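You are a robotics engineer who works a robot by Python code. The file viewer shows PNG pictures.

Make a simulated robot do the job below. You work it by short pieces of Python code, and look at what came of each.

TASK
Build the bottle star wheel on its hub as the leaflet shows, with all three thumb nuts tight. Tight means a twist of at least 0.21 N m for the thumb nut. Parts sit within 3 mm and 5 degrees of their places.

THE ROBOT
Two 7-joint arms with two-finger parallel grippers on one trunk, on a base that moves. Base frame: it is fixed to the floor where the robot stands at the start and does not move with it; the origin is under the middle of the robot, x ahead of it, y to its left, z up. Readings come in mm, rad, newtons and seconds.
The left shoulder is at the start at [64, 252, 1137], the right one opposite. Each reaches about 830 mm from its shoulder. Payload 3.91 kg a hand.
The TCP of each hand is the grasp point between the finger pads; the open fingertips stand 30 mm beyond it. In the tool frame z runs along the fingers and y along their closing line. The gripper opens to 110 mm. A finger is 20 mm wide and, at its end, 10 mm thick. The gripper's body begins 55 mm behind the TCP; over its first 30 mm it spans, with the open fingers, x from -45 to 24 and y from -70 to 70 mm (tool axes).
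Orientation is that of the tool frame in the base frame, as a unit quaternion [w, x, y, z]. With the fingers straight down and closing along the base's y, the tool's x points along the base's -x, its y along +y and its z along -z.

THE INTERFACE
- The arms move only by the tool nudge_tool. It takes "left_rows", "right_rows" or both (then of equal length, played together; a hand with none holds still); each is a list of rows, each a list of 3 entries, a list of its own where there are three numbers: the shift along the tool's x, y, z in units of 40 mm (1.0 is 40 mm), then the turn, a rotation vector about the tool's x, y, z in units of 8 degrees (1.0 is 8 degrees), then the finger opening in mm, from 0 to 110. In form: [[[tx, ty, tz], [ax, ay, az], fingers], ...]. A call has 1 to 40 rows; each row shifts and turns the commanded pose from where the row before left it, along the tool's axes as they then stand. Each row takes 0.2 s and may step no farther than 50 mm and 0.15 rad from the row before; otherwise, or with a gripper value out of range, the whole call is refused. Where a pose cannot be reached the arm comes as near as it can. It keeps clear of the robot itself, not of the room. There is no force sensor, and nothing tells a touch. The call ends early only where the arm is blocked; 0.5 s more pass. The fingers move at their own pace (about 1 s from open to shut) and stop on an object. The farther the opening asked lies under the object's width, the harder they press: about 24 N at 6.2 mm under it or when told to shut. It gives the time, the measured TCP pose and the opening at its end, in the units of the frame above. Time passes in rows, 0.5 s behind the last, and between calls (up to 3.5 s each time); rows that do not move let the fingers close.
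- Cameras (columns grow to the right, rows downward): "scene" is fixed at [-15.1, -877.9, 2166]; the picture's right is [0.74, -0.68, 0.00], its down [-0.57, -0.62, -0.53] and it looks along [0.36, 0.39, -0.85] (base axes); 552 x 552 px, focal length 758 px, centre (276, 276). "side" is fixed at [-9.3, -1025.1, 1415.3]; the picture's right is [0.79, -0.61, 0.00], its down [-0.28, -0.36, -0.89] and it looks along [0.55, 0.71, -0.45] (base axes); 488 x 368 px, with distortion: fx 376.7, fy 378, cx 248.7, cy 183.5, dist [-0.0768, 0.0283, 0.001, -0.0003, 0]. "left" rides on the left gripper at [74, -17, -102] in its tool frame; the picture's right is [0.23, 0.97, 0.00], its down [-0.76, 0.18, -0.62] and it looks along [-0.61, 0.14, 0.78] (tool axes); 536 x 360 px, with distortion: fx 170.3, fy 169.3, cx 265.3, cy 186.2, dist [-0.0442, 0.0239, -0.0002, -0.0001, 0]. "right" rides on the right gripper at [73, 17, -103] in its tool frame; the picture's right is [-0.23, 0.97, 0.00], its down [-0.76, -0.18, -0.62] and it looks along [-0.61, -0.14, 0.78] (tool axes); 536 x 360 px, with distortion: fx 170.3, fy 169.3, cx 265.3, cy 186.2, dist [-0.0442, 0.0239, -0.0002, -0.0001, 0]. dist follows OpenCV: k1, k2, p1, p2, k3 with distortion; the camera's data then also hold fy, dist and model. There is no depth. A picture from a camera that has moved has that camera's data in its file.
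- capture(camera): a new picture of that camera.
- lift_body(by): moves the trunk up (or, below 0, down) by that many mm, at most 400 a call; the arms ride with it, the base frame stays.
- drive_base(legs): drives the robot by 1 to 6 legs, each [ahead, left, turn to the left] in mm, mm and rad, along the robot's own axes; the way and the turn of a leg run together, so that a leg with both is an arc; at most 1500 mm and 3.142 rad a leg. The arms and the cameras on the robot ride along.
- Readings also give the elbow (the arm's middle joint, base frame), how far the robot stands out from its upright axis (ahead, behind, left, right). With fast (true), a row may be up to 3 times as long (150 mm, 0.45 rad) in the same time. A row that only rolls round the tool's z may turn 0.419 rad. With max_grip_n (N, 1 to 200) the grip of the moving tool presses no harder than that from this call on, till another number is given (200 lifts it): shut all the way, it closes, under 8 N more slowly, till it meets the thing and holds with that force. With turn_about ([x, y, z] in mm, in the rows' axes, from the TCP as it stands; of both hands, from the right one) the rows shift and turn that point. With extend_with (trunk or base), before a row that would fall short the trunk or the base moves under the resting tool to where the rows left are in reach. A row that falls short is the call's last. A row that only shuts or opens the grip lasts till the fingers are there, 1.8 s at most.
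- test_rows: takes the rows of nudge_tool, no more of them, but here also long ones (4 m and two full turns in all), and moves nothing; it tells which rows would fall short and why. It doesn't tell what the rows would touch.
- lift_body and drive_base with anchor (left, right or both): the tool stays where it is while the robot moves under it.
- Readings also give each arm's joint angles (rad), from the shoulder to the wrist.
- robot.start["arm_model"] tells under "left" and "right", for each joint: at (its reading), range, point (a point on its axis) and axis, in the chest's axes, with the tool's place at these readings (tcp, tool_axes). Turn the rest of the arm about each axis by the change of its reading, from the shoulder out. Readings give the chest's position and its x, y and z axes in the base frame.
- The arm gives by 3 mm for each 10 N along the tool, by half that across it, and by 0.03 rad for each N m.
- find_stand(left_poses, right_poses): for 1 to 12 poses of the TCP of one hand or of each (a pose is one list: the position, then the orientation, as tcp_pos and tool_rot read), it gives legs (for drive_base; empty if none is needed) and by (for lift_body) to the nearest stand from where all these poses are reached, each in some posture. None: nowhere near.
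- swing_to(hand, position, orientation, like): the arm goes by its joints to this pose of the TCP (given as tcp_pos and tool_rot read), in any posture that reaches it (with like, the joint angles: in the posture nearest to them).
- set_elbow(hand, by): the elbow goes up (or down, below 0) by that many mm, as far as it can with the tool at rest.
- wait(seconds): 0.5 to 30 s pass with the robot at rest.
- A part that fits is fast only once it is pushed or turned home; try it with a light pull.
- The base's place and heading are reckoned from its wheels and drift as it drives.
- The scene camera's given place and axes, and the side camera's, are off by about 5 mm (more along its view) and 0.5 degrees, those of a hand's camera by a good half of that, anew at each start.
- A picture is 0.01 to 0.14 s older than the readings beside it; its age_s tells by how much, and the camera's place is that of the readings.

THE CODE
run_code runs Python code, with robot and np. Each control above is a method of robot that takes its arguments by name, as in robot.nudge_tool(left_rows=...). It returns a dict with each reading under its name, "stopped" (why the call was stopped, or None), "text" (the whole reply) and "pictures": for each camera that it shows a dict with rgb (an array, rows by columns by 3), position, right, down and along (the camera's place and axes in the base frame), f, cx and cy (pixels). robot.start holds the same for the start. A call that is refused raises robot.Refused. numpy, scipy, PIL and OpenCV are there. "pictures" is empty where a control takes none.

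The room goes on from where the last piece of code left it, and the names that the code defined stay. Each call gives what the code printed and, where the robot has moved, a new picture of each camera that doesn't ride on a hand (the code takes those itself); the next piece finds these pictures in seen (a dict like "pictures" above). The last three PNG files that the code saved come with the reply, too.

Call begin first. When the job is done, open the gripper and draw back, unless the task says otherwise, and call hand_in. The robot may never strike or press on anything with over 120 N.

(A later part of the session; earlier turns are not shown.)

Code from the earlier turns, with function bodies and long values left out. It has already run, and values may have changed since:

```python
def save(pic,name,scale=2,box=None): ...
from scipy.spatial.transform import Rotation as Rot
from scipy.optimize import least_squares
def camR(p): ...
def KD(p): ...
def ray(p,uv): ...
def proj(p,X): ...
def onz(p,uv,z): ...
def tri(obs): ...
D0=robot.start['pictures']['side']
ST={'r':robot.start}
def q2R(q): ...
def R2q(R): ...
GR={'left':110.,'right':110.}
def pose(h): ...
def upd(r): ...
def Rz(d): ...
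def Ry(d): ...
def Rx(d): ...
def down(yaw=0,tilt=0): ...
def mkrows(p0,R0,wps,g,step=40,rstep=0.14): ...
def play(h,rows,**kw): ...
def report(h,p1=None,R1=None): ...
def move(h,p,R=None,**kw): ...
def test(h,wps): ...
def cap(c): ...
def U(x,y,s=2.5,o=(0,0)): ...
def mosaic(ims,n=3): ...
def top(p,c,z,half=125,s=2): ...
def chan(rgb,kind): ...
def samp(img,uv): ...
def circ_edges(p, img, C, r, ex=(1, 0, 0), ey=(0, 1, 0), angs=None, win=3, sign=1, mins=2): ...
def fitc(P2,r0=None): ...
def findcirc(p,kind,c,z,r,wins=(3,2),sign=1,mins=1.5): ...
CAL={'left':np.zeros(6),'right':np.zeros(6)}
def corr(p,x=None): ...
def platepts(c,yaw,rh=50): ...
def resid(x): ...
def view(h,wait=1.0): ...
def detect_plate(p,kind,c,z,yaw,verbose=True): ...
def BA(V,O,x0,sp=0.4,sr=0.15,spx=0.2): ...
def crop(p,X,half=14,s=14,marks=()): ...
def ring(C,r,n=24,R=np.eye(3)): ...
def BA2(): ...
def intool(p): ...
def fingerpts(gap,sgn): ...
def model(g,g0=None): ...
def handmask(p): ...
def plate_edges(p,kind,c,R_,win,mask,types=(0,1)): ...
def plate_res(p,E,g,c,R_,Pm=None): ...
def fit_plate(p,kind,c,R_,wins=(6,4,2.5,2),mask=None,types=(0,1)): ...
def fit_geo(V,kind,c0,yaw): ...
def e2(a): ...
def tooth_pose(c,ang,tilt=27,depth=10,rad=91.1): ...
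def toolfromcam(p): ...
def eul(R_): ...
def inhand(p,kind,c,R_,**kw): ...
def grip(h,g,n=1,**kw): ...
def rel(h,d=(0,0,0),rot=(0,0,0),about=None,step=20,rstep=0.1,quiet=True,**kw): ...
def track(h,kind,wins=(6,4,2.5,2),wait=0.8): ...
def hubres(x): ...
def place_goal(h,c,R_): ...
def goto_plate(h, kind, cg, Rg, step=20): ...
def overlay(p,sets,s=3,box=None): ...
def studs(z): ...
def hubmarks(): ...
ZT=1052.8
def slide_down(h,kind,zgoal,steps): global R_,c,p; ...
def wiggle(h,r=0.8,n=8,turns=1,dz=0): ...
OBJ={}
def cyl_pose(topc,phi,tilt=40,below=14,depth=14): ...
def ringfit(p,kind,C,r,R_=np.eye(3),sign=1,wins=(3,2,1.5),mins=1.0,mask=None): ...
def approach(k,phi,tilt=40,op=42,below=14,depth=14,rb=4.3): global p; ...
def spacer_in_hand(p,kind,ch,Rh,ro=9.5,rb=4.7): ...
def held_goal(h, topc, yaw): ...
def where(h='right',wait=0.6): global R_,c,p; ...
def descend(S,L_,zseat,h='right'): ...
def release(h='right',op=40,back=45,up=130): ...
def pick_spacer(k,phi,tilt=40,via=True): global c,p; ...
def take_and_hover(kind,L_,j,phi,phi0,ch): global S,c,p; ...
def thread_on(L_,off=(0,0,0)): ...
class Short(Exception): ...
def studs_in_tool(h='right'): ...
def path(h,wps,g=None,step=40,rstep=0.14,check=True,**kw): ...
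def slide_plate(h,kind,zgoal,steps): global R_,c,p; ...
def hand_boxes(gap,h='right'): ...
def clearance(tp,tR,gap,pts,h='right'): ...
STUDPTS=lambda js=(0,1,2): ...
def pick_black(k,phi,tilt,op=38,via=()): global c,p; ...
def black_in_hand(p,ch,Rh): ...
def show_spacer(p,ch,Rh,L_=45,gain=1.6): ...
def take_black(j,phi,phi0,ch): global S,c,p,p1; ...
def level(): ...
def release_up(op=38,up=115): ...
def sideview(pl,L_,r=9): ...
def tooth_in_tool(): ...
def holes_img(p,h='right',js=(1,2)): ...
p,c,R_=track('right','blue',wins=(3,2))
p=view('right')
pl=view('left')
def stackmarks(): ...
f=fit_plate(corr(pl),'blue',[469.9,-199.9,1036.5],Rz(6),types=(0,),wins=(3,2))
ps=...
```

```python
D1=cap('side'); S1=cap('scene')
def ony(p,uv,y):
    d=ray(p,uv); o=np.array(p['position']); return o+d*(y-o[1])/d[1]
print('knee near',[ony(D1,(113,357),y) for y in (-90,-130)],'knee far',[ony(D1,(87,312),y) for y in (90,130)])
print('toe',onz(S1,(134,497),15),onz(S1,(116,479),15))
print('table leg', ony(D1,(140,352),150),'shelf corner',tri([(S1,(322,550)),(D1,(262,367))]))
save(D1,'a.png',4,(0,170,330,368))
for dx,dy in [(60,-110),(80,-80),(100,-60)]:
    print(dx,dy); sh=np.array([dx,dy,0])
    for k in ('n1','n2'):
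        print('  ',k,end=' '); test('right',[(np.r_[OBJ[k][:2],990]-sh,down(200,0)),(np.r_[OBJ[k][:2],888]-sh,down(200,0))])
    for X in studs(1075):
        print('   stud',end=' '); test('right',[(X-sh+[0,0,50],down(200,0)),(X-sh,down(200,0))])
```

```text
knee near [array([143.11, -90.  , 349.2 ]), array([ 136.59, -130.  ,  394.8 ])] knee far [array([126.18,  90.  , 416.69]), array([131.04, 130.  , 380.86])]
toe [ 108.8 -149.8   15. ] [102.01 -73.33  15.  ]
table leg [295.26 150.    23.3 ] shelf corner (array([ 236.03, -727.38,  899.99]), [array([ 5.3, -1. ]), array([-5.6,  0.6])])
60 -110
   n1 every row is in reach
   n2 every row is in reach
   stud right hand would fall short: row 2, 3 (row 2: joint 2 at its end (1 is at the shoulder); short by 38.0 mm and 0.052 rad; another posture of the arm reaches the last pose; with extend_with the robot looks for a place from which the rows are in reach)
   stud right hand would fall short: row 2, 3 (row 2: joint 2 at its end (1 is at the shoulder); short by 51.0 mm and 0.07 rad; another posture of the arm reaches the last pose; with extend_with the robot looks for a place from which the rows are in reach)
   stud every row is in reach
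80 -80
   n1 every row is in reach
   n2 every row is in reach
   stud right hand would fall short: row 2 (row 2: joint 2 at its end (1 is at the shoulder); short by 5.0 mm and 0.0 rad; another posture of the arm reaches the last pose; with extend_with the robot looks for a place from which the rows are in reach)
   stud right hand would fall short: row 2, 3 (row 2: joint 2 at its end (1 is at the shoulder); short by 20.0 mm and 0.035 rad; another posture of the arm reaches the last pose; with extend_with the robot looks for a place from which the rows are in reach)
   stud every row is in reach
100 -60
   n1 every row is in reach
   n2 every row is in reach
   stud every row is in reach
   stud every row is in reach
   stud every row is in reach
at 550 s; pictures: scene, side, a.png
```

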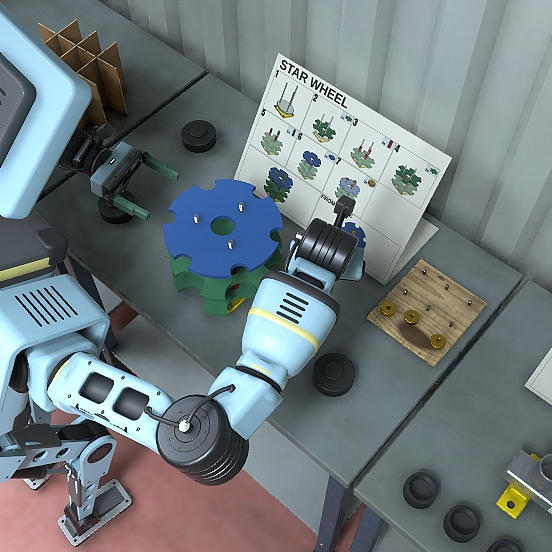

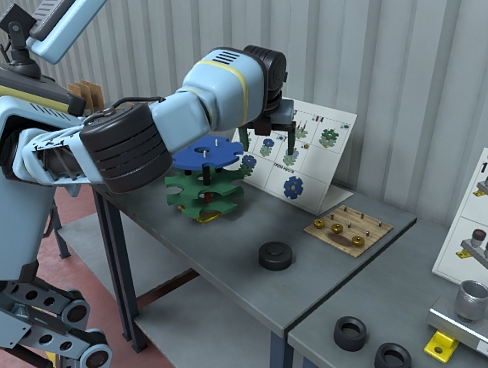

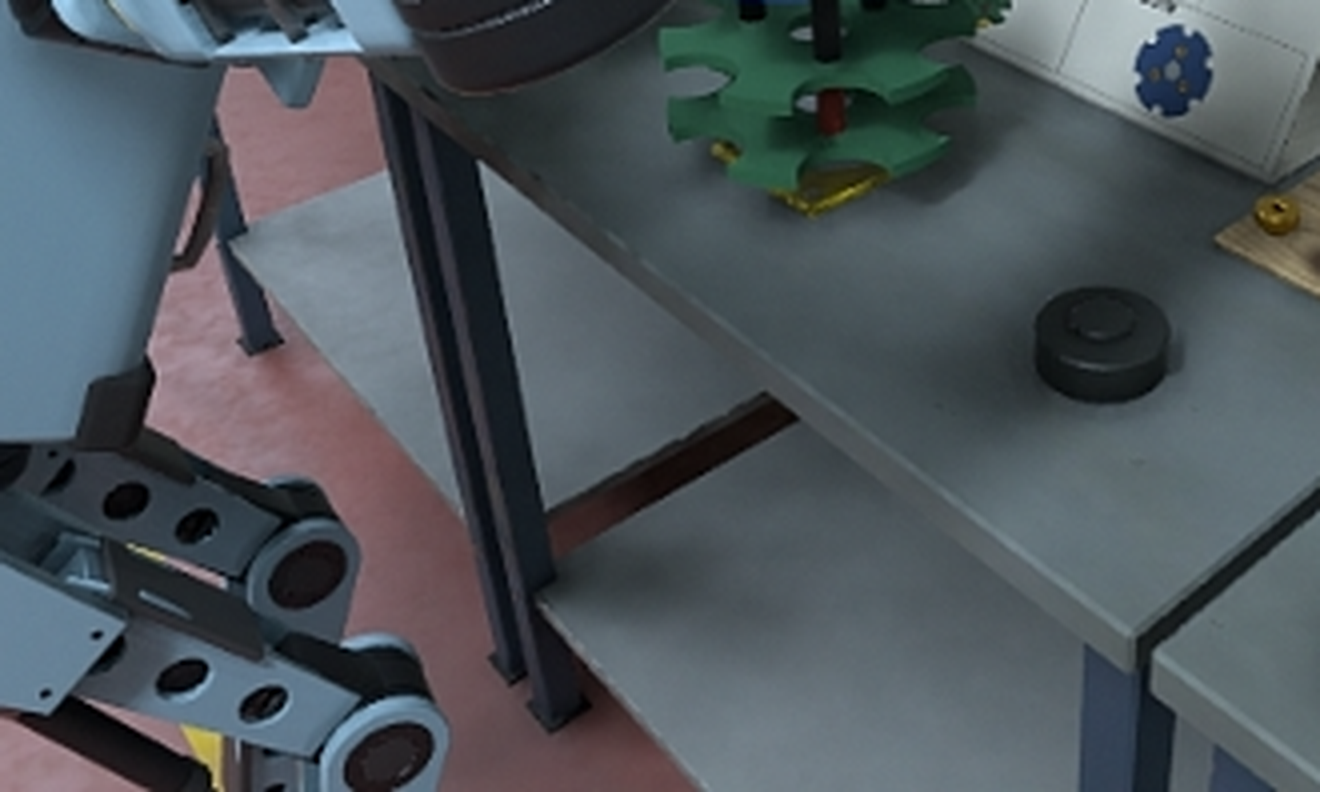

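```python
path('left',[((440,60,1060),down(100,60)),((380,160,1130),down(96,35))],step=25)
move('right',(460,-440,1130),down(220,15))
r=upd(robot.drive_base(legs=[[100,-55,0]])); print(r['text'])
```

```text
left tcp [ 379.3  160.7 1129.4] gap 99.6 q [ 2.2   1.05 -1.22  2.21 -1.07  1.31 -0.23] err [-0.7  0.7 -0.6] rot [-0.12 -0.16 -0.  ]
right tcp [ 458.9 -440.9 1130.7] gap 90.9 q [ 0.05  1.88  0.72  1.75 -1.16  1.54 -0.3 ] err [-1.1 -0.9  0.7] rot [-0.09 -0.33  0.09]
time: 555.1
left_tcp_pos: [480.1, 106.2, 1130.1]
left_tool_rot: [0.201, 0.708, -0.639, 0.224]
left_finger_gap: 99.6
left_joint angles: [2.196, 1.051, -1.218, 2.213, -1.068, 1.307, -0.227]
left_elbow: [343.2, 474.3, 1175.5]
right_tcp_pos: [559.0, -496.1, 1128.8]
right_tool_rot: [-0.044, 0.932, 0.339, 0.124]
right_finger_gap: 90.9
right_joint angles: [0.052, 1.88, 0.724, 1.749, -1.157, 1.539, -0.3]
right_elbow: [235.5, -612.0, 1237.8]
trunk travel left (down, up): [-398.0, 116.0]
robot x, y, heading: [98.0, -52.8, 0.003]
stands out: [525.0, 292.0, 598.0, 634.0]
chest position: [146.6, -51.0, 1144.2]
chest axes: [[0.8915, 0.0039, -0.453], [-0.0045, 1.0, -0.0002], [0.453, 0.0022, 0.8915]]
at 555 s; pictures: scene, side
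```

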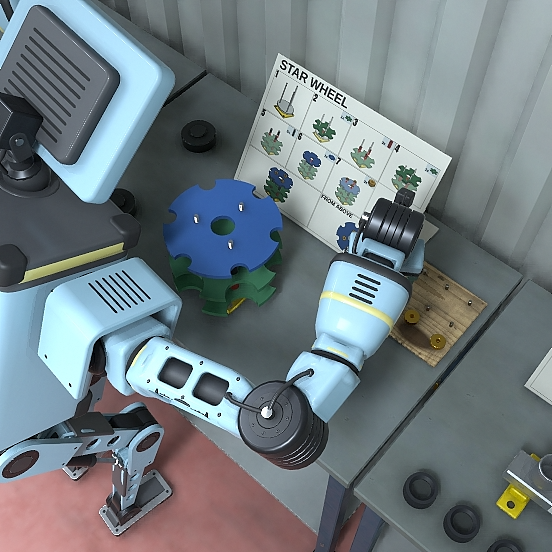

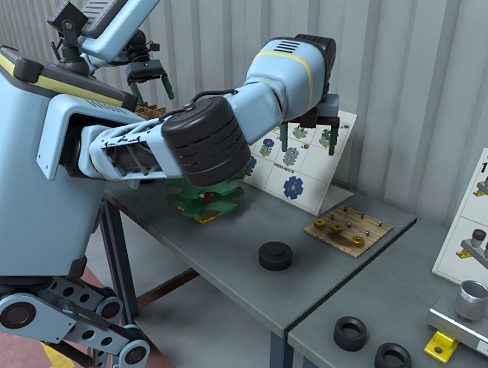

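```python
HV=[]
for pp,yaw in [((480,-280,1105),260),((450,-245,1095),215),((440,-190,1095),170),((480,-250,1095),300),((520,-195,1095),350)]:
    move('right',pp,down(yaw,0),g=70); p=view('right'); HV.append(p)
    f=fit_plate(corr(p),'blue',[469.9,-199.9,1036.5],Rz(6)); print('   ',f[0],eul(f[1]),f[2])
save(mosaic([crop(corr(p),X,half=14,s=12,marks=[(ring(X,2.8),(255,0,0))]) for X in studs(ZT) for p in HV],5),'a.png',1)
```

```text
right tcp [ 481.2 -281.6 1105.7] gap 70.4 q [-0.07  2.31  0.9   2.16 -0.94  1.39 -0.35] err [ 1.2 -1.6  0.7] rot [ 0.    0.   -0.07]
    [ 471.45 -199.05 1036.02] [-0.01 -0.51  6.59] (151, 0.24)
right tcp [ 450.4 -245.5 1095.4] gap 70.4 q [-0.01  2.42  0.87  2.26 -0.87  1.26  0.53] err [ 0.4 -0.5  0.4] rot [-0.22 -0.07  0.02]
    [ 469.79 -198.18 1036.45] [ 0.58 -0.84  6.39] (163, 0.42)
right tcp [ 439.1 -189.9 1095.5] gap 70.4 q [-0.2   2.51  1.15  2.24 -0.9   1.31  1.54] err [-0.9  0.1  0.5] rot [-0.1   0.12 -0.1 ]
    [ 469.64 -198.48 1035.08] [-0.14 -0.17  6.32] (153, 0.45)
right tcp [ 481.2 -250.1 1095.3] gap 70.4 q [-0.54  2.28  1.43  2.17 -1.11  1.61 -0.81] err [ 1.2 -0.1  0.3] rot [ 0.11  0.2  -0.  ]
    [ 470.6  -199.83 1035.81] [-0.18 -0.44  6.51] (146, 0.46)
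right tcp [ 519.6 -194.2 1092.8] gap 70.4 q [-0.68  2.48  1.54  1.99 -1.17  1.65 -1.64] err [-0.4  0.8 -2.2] rot [-0.09  0.24  0.36]
    [ 470.42 -198.95 1037.17] [0.76 0.26 6.38] (151, 0.42)
at 571 s; pictures: scene, side, a.png
```

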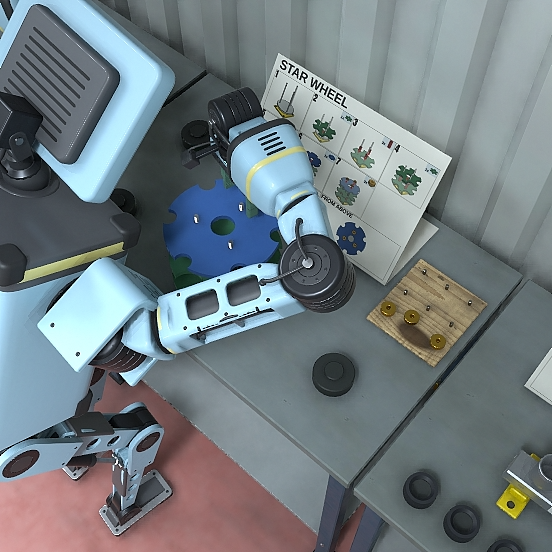

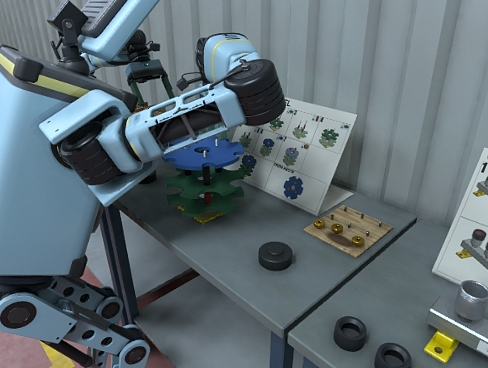

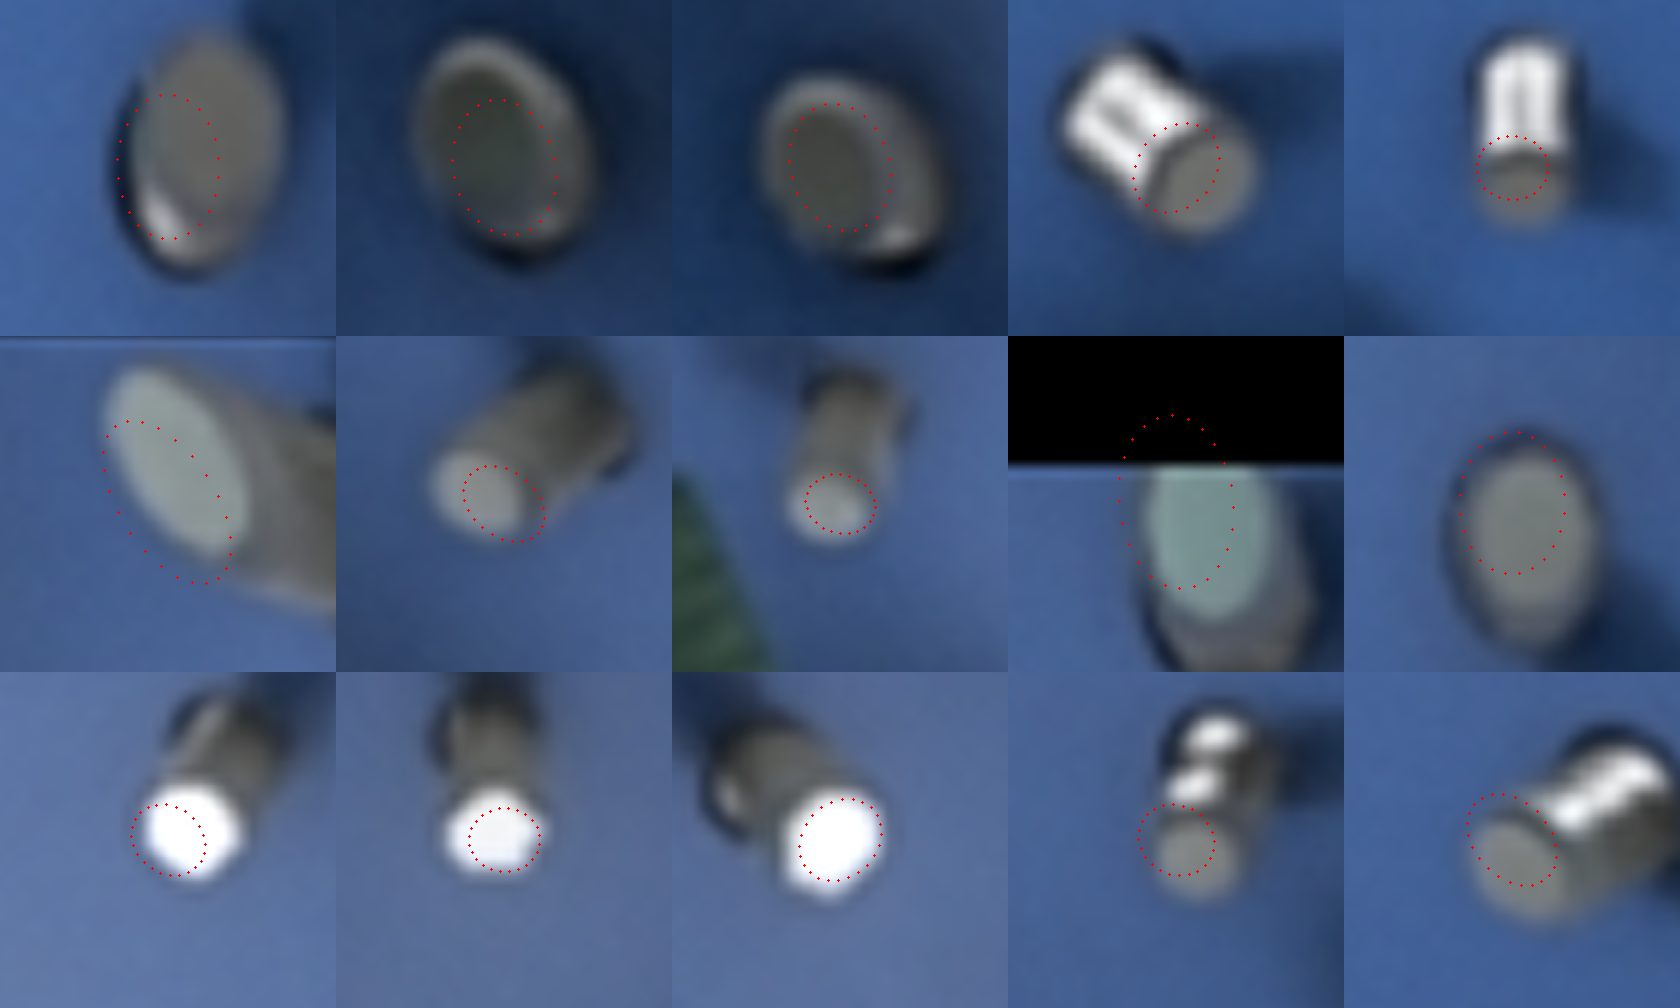

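```python
picks=[[(212,112),(149,133),(153,168),(195,183),(176,192)],[(178,122),(141,154),(154,174),(200,189),(183,192)],[(192,160),(158,163),(161,168),(188,186),(178,195)]]
TO=[[proj(corr(p),X)+(np.array(uv)-168)/12 for p,uv in zip(HV,row)] for X,row in zip(studs(ZT),picks)]
def f(x):
    r=[]
    for i,p in enumerate(HV):
        e=x[4+6*i:10+6*i]; q=corr(p,CAL['right']+e)
        for j in range(3): r+=list((proj(q,np.r_[x[:2],x[3]]+50*e2(x[2]+120*j))-TO[j][i])/0.35)
        r+=list(e[:3]/0.6)+list(e[3:]/0.1)
    return r
s=least_squares(f,np.r_[470,-199,6,1053,np.zeros(30)]); print(s.x[:4],2*s.cost); print(s.x[4:].reshape(5,6))
HUB=np.r_[s.x[:2],891.]; HY=s.x[2]; ZT=s.x[3]; print(studs(ZT))
path('right',[((520,-300,1110),down(290,0)),((580,-470,1050),down(220,10))],g=60)
NV=[]
for pp,RR in [((600,-530,950),down(180,30)),((650,-540,945),down(200,0)),((660,-600,940),down(260,35)),((640,-560,945),down(150,0)),((590,-560,925),down(200,60))]:
    move('right',pp,RR); NV.append(view('right'))
save(mosaic([crop(corr(p),np.r_[OBJ[k][:2],877],half=24,s=8,marks=[(ring(np.r_[OBJ[k][:2],877],14.3),(255,0,0))]) for k in ('n0','n1','n2') for p in NV],5),'a.png',1)
```

```text
[ 471.38 -199.43    6.09 1054.2 ] 20.371703006855217
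[[-0.96  0.21  0.61 -0.03 -0.11  0.  ]
 [ 0.63 -0.17 -0.03  0.02  0.07 -0.03]
 [-0.23 -0.46 -0.84  0.06 -0.   -0.02]
 [-0.06 -0.41 -0.59  0.05  0.   -0.  ]
 [ 0.17 -0.08  0.13  0.    0.01  0.  ]]
[array([ 521.1 , -194.13, 1054.2 ]), array([ 441.93, -159.03, 1054.2 ]), array([ 451.12, -245.14, 1054.2 ])]
right tcp [ 578.3 -471.  1050.4] gap 60.2 q [-0.6   1.85  1.27  1.81 -1.36  1.54 -0.18] err [-1.7 -1.   0.4] rot [ 0.03 -0.   -0.07]
right tcp [ 601.  -528.4  951.5] gap 60.2 q [-0.72  1.63  1.11  1.96 -1.83  1.03  0.53] err [1.  1.6 1.5] rot [ 0.17  0.09 -0.19]
right tcp [ 650.7 -540.   943.9] gap 60.2 q [-0.76  2.08  1.07  1.35 -1.37  1.41 -0.12] err [ 0.7  0.  -1.1] rot [-0.13  0.09  0.15]
right tcp [ 660.2 -601.3  940.1] gap 60.2 q [-0.98  2.15  1.05  0.66 -0.59  1.53 -1.86] err [ 0.2 -1.3  0.1] rot [ 0.17 -0.31  0.13]
right tcp [ 638.6 -561.1  945.9] gap 60.2 q [-0.47  2.18  0.54  1.35 -1.1   1.2   0.64] err [-1.4 -1.1  0.9] rot [-0.19  0.17  0.2 ]
right tcp [ 590.  -558.1  924.1] gap 60.2 q [-0.12  1.19  0.51  1.87 -1.5   0.56 -0.46] err [ 0.   1.9 -0.9] rot [ 0.46 -0.23 -0.22]
at 591 s; pictures: scene, side, a.png
```

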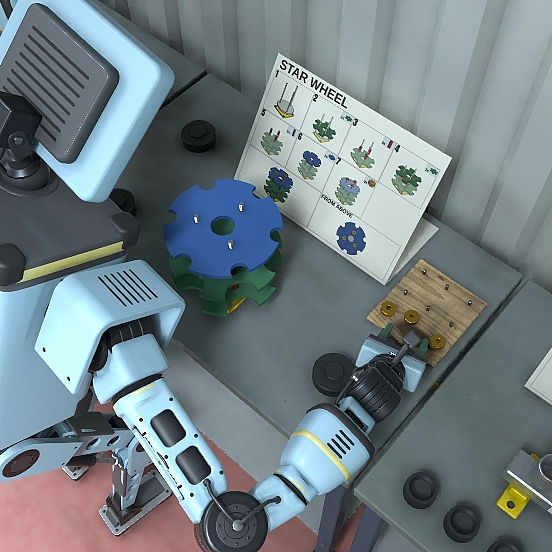

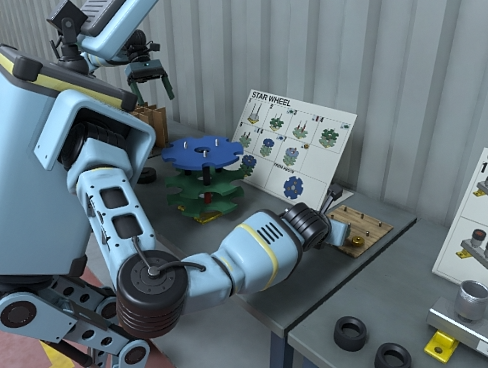

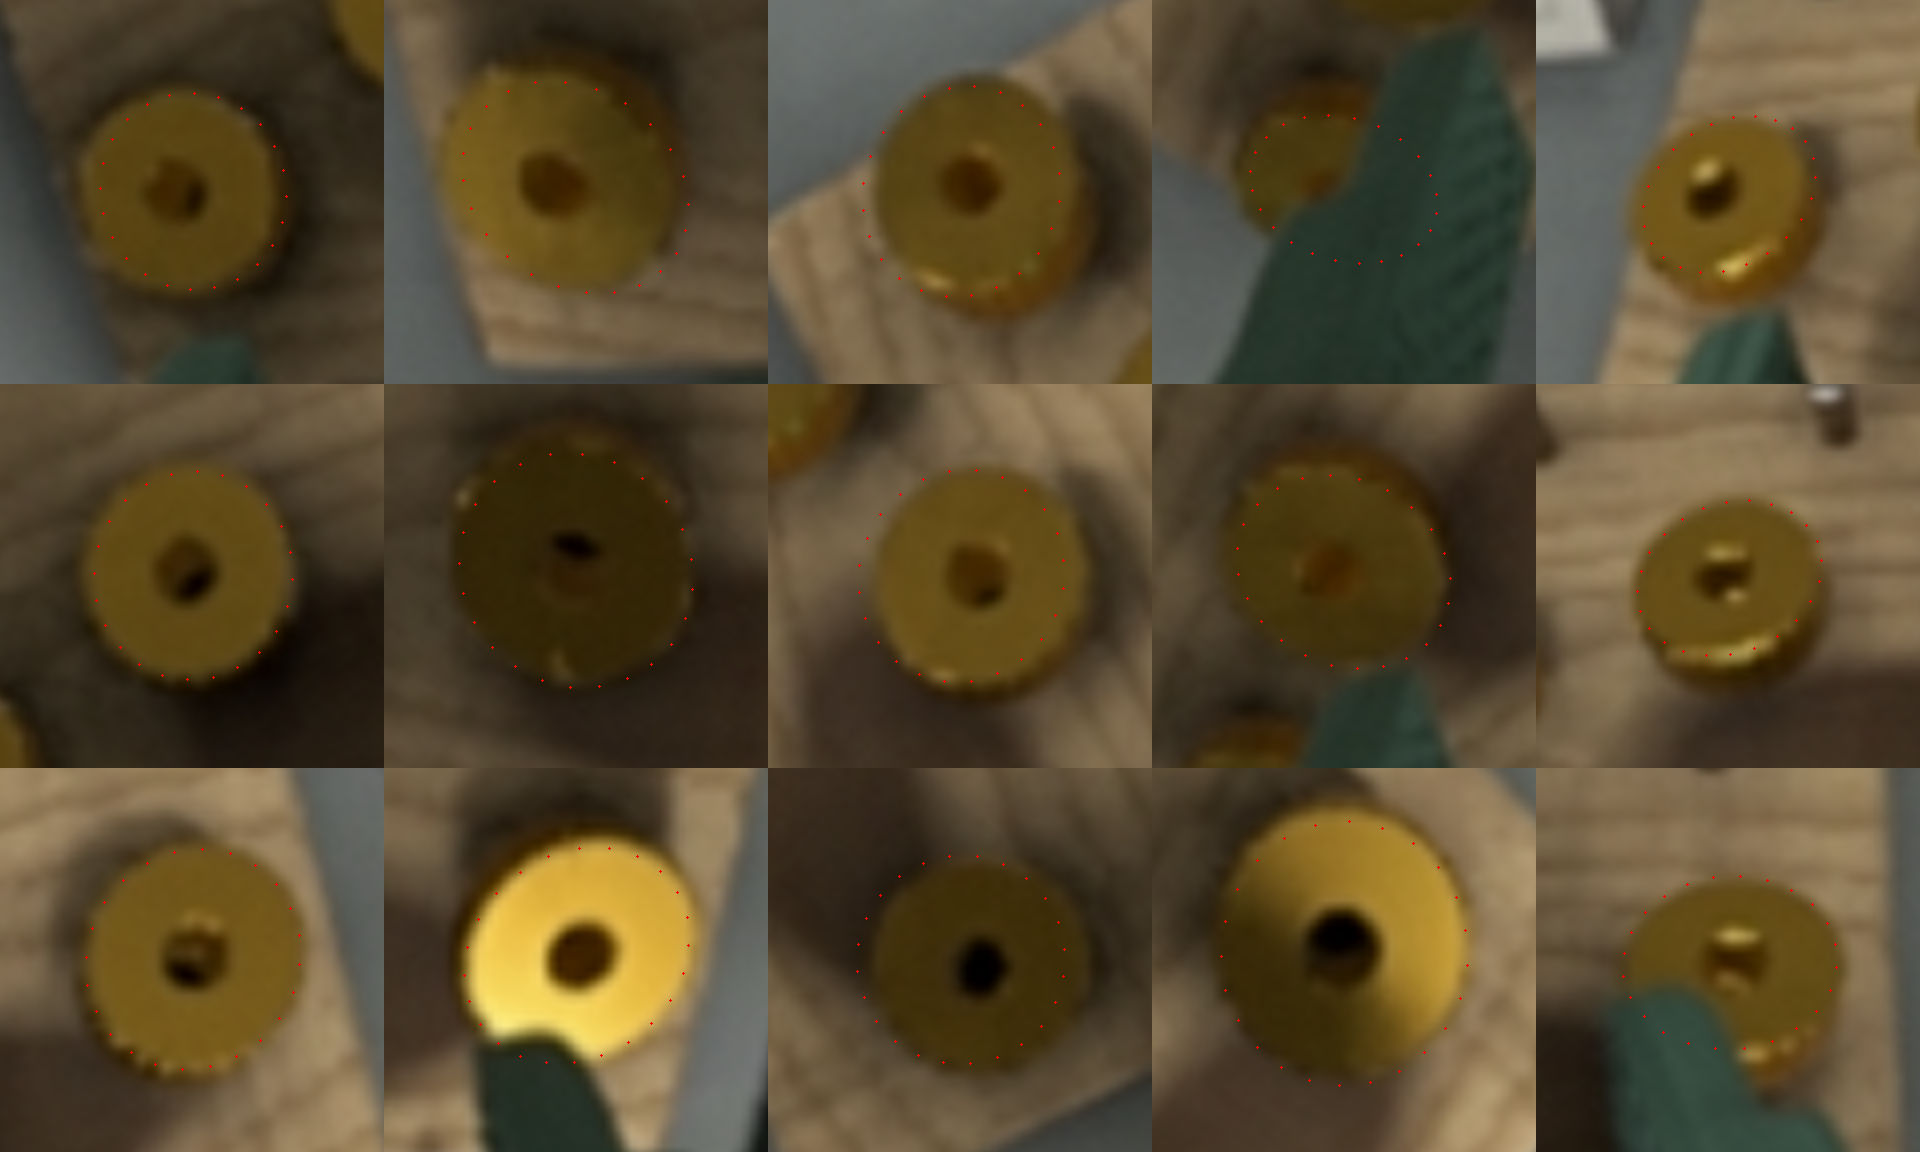

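```python
npk={'n0':[(175,191),(169,185),(203,185),None,(177,190)],'n1':[(186,187),(190,185),(210,192),(176,184),(188,190)],'n2':[(195,189),(197,188),(213,199),(191,178),(201,190)]}
NUT={}
for k in npk:
    obs=[(corr(p),proj(corr(p),np.r_[OBJ[k][:2],877])+(np.array(uv)-192)/8) for p,uv in zip(NV,npk[k]) if uv]
    NUT[k],e=tri(obs); print(k,NUT[k],e)
q=corr(NV[4])
ims=[crop(q,NUT[k]-[0,0,6],half=24,s=12,marks=[(ring(NUT[k],15),(255,0,0)),(ring(NUT[k]-[0,0,10],15),(0,255,255)),(ring(NUT[k]-[0,0,20],8),(0,255,0))]) for k in npk]
save(np.hstack(ims),'a.png',1); save(D0,'b.png',14,(300,205,375,260))
print(tri([(corr(NV[0]),proj(corr(NV[0]),OBJ['tray_fr']))]+[(corr(NV[4]),proj(corr(NV[4]),OBJ['tray_fr']))]))
save(NV[4],'c.png',3)
```

```text
n0 [ 649.44 -475.31  875.67] [array([0.2, 0. ]), array([ 0.4, -0.7]), array([-1.1, -1.1]), array([0.6, 0.1])]
n1 [ 669.31 -519.52  875.85] [array([ 0.1, -0.3]), array([-0.2, -1. ]), array([-1. , -0.7]), array([0.8, 0. ]), array([ 0.5, -0.2])]
n2 [ 666.22 -589.07  875.89] [array([ 0.3, -0.5]), array([ 0.4, -0.8]), array([-1.3, -0.3]), array([ 0.2, -0.3]), array([-0.1,  0.1])]
(array([ 804.05, -595.85,  867.38]), [array([-0., -0.]), array([ 0., -0.])])
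at 591 s; pictures: a.png, b.png, c.png
```

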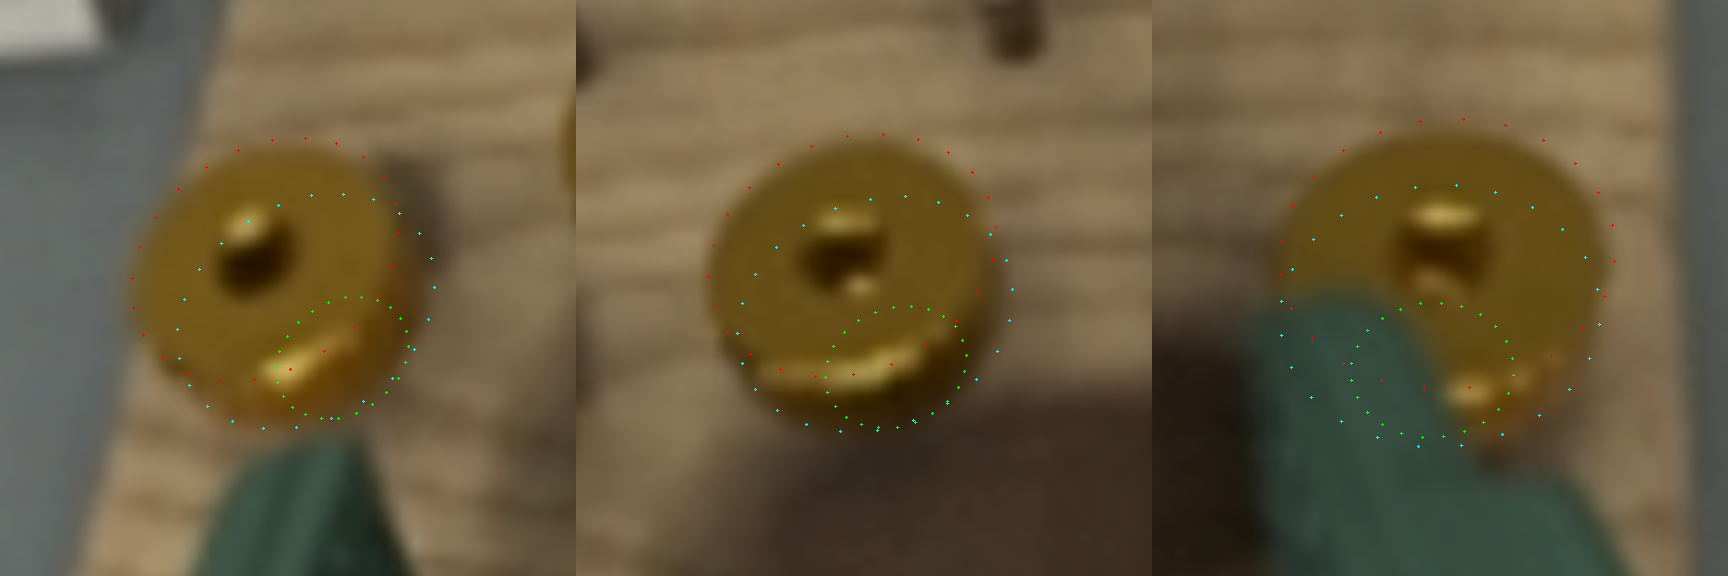

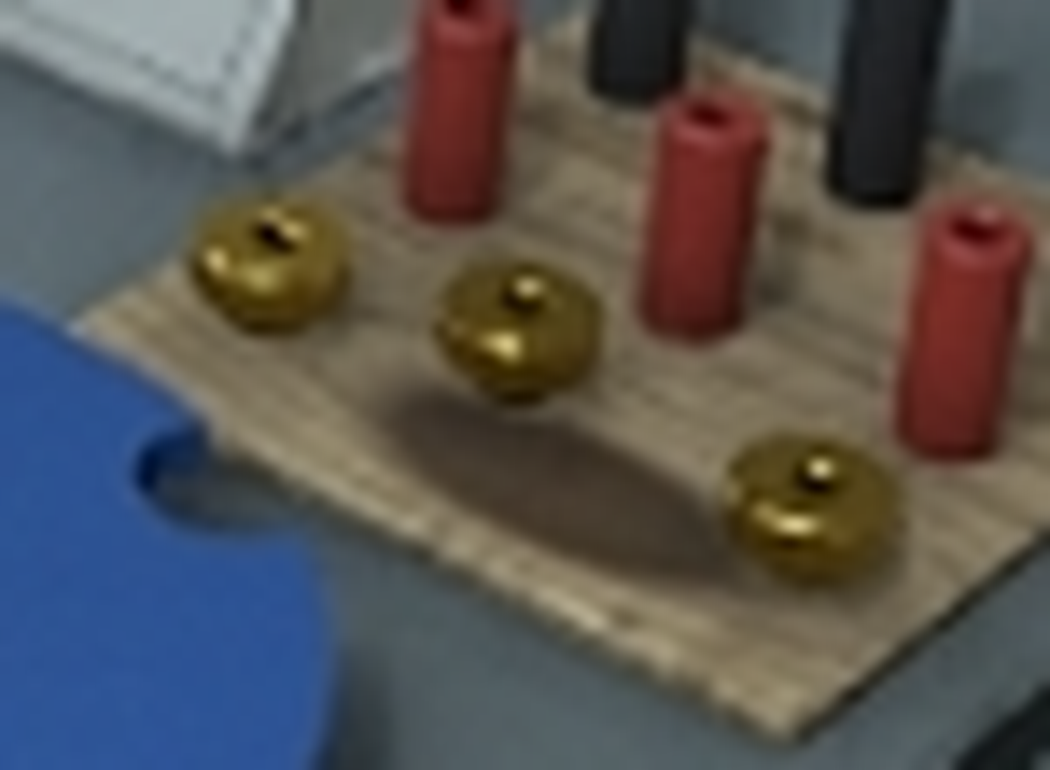

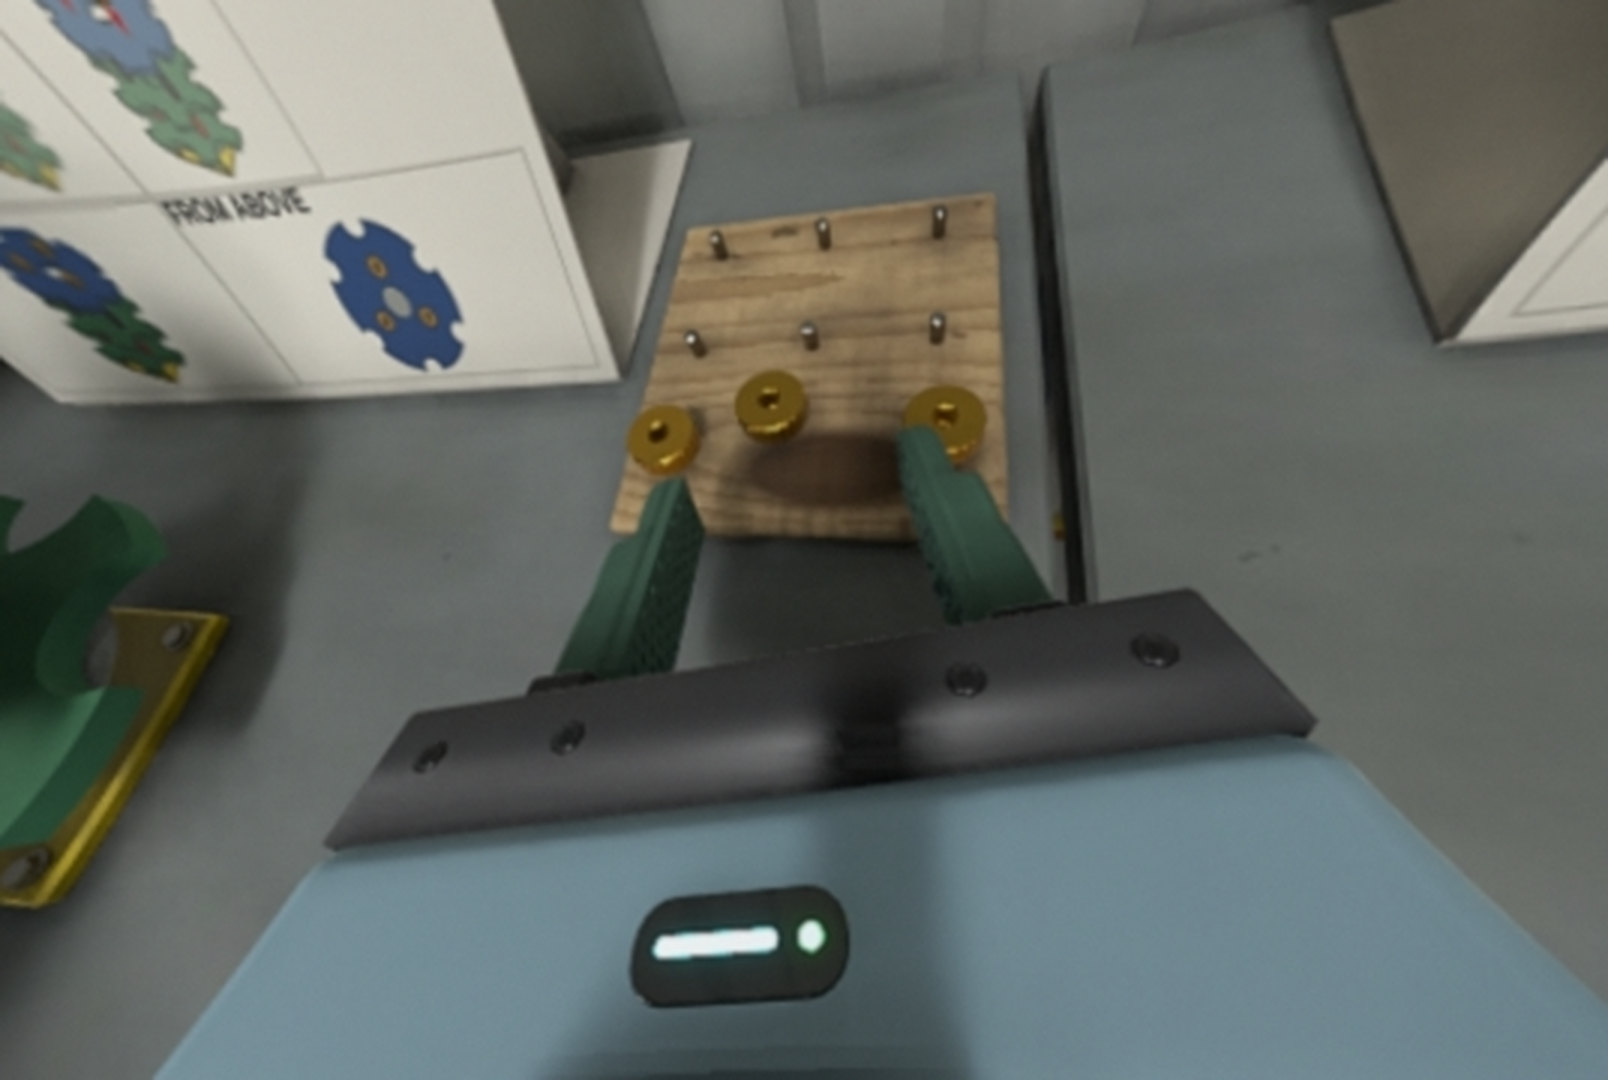

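```python
def roll(h,deg,g=None,maxstep=22.,**kw):
    # pure roll about the tool's z; positive is clockwise seen from above
    if g is not None: GR[h]=g
    n=int(np.ceil(abs(deg)/maxstep)); rows=[[[0,0,0],[0,0,deg/n/8],float(GR[h])]]*n
    t=robot.test_rows(**{h+'_rows':rows})
    if 'every row' not in t['text']: print(t['text']); raise Short()
    r=upd(robot.nudge_tool(**{h+'_rows':rows},**kw))
    if r.get('stopped') or 'short' in r['text']: print(r['text']); raise Short()
    return r
FLIP=np.diag([1.,-1,-1])
def nut_in_hand(p,z0,x0=(0,0)):
    q=intool(p); f=p['rgb'].astype(np.float32); img=(f[...,0]-f[...,2])/(f[...,0]+f[...,2]+15)*100
    return ringfit(q,'gray',[x0[0],x0[1],z0],4,FLIP,sign=1,wins=(2.5,1.6,1.3),mins=1.0)
def show_nut(p,ch,gain=1.5):
    q=intool(p); q['rgb']=np.clip(q['rgb']*gain,0,255).astype(np.uint8)
    return crop(q,ch,half=28,s=11,marks=[(ring(ch,4),(255,0,0)),(ring(ch,15,36),(255,0,0)),(ring(np.array(ch)+[0,0,9],15,36),(0,255,255))])
def settle_to(pg,Rg,step=10,n=2,tol=0.8):
    global p
    for i in range(n):
        tp,tR=toolfromcam(p); tp=0.6*tp+0.4*p['tp']
        if i and np.linalg.norm(pg-tp)<tol: break
        k=1 if i==0 else 0.7
        rel('right',k*(pg-tp),k*np.degrees(Rot.from_matrix(Rg@tR.T).as_rotvec()),step=step); p=view('right',0.7)
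    print('at',toolfromcam(p)[0],'goal',pg)
def pick_nut(k,yaw,turn):
    global p
    N_=NUT[k]; pg=np.r_[N_[:2],876+18.]
    move('right',pg+[0,0,40],down(yaw,0),g=42); p=view('right')
    settle_to(pg,down(yaw,0)); p0_=p
    grip('right',33); grip('right',0); grip('right',38)
    roll('right',turn); upd(robot.wait(seconds=0.5)); grip('right',33); grip('right',0)
    p=view('right',0.5); return p0_,p
path('right',[((610,-570,975),down(195,30))],g=42)
pa,pb=pick_nut('n2',200,-90)
Rpick=toolfromcam(pb)[1]; print('tool tilt at pick',np.degrees(Rpick[:2,2]))
rel('right',(0,0,25),step=6); pc=view('right')
print(nut_in_hand(pb,18),nut_in_hand(pc,18))
save(np.hstack([show_nut(q,[0,0,18.]) for q in (pa,pb,pc)]),'a.png',1)
```

```text
right tcp [ 611.4 -570.5  975.8] gap 42.0 q [-0.16  1.66  0.57  1.74 -1.48  0.98 -0.05] err [ 1.4 -0.5  0.8] rot [-0.15  0.06  0.19]
right tcp [ 665.6 -589.3  933.3] gap 42.0 q [-0.64  2.24  0.62  1.1  -1.03  1.23 -0.39] err [-0.62 -0.23 -0.7 ] rot [0.19 0.27 0.15]
at [ 666.13 -588.5   893.88] goal [ 666.22 -589.07  894.  ]
gap 33.3
gap 0.0
gap 38.0
gap 33.0
gap 0.3
tool tilt at pick [ 0.21 -0.05]
(array([-1.12, -1.06, 18.  ]), np.float64(3.47), np.float64(0.41), 10) (array([-0.97, -0.2 , 18.  ]), np.float64(3.95), np.float64(0.4), 12)
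at 605 s; pictures: scene, side, a.png
```

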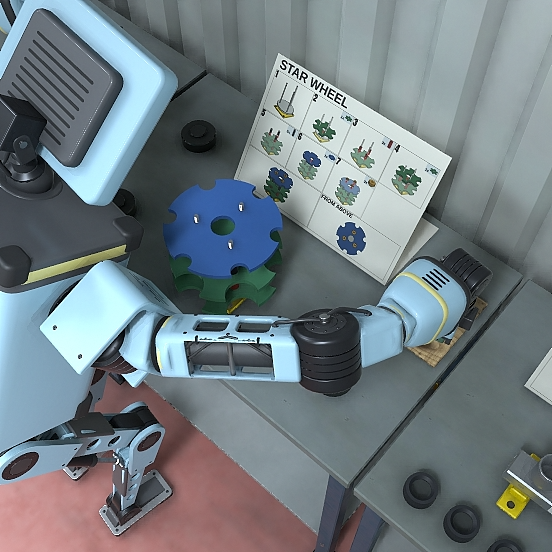

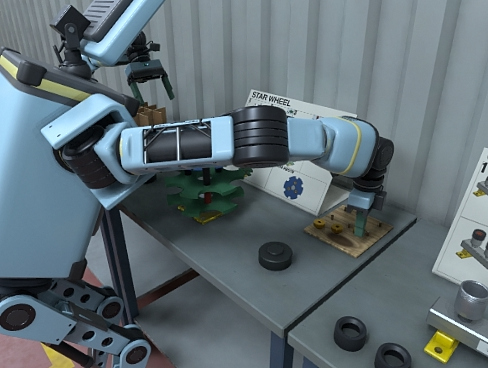

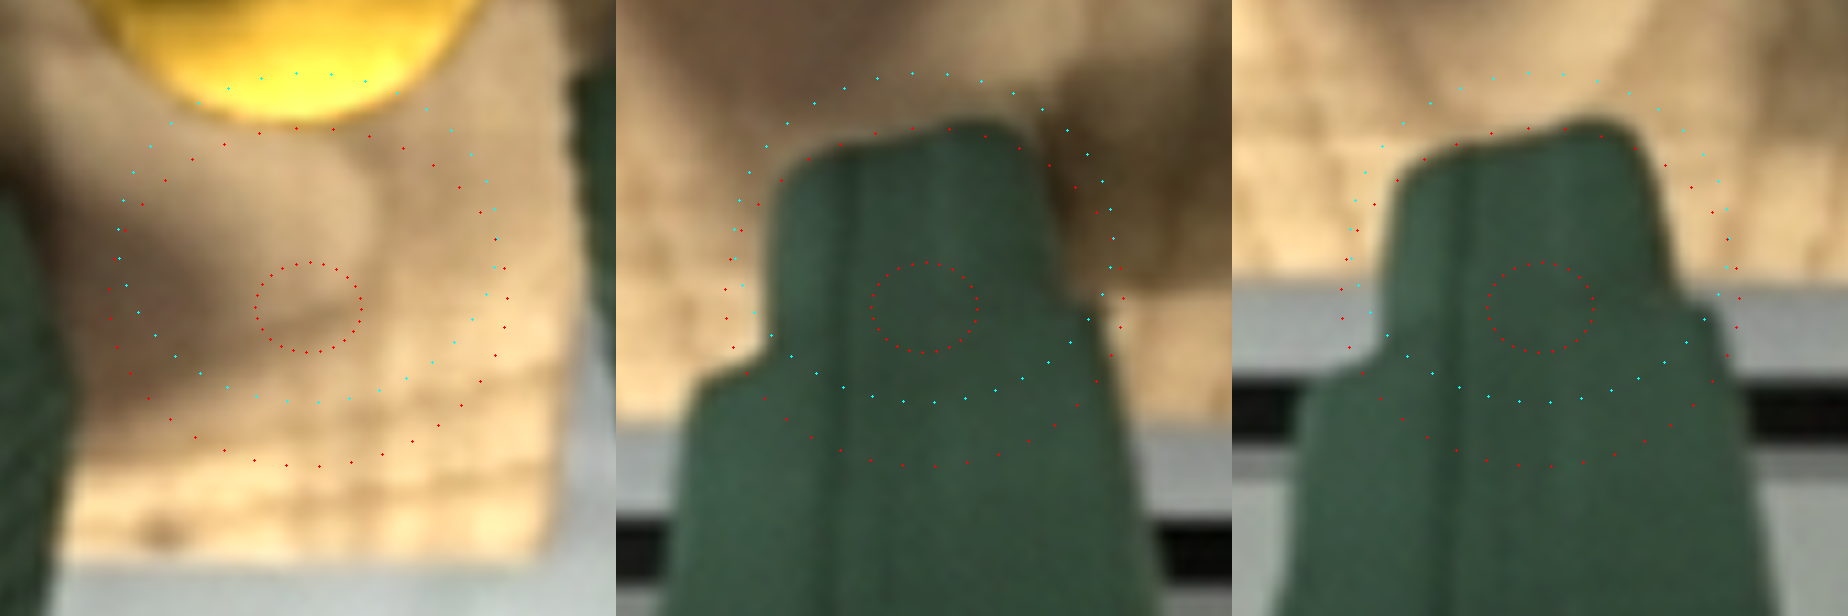

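```python
print(pa['tp'],pa['position'],pb['tp'],pc['tp'])
mk=[(ring(NUT[k],15),(255,0,0)) for k in NUT]
rel('right',(0,0,30),g=42); pd=view('right')
save(mosaic([overlay(corr(q),mk,2) for q in (pa,pb,pc,pd)],2),'a.png',0.9)
```

```text
[ 665.8 -589.6  894.4] [ 740.9 -579.4  997.3] [ 666.3 -589.4  894.4] [ 665.2 -589.1  918.4]
at 607 s; pictures: scene, side, a.png
```

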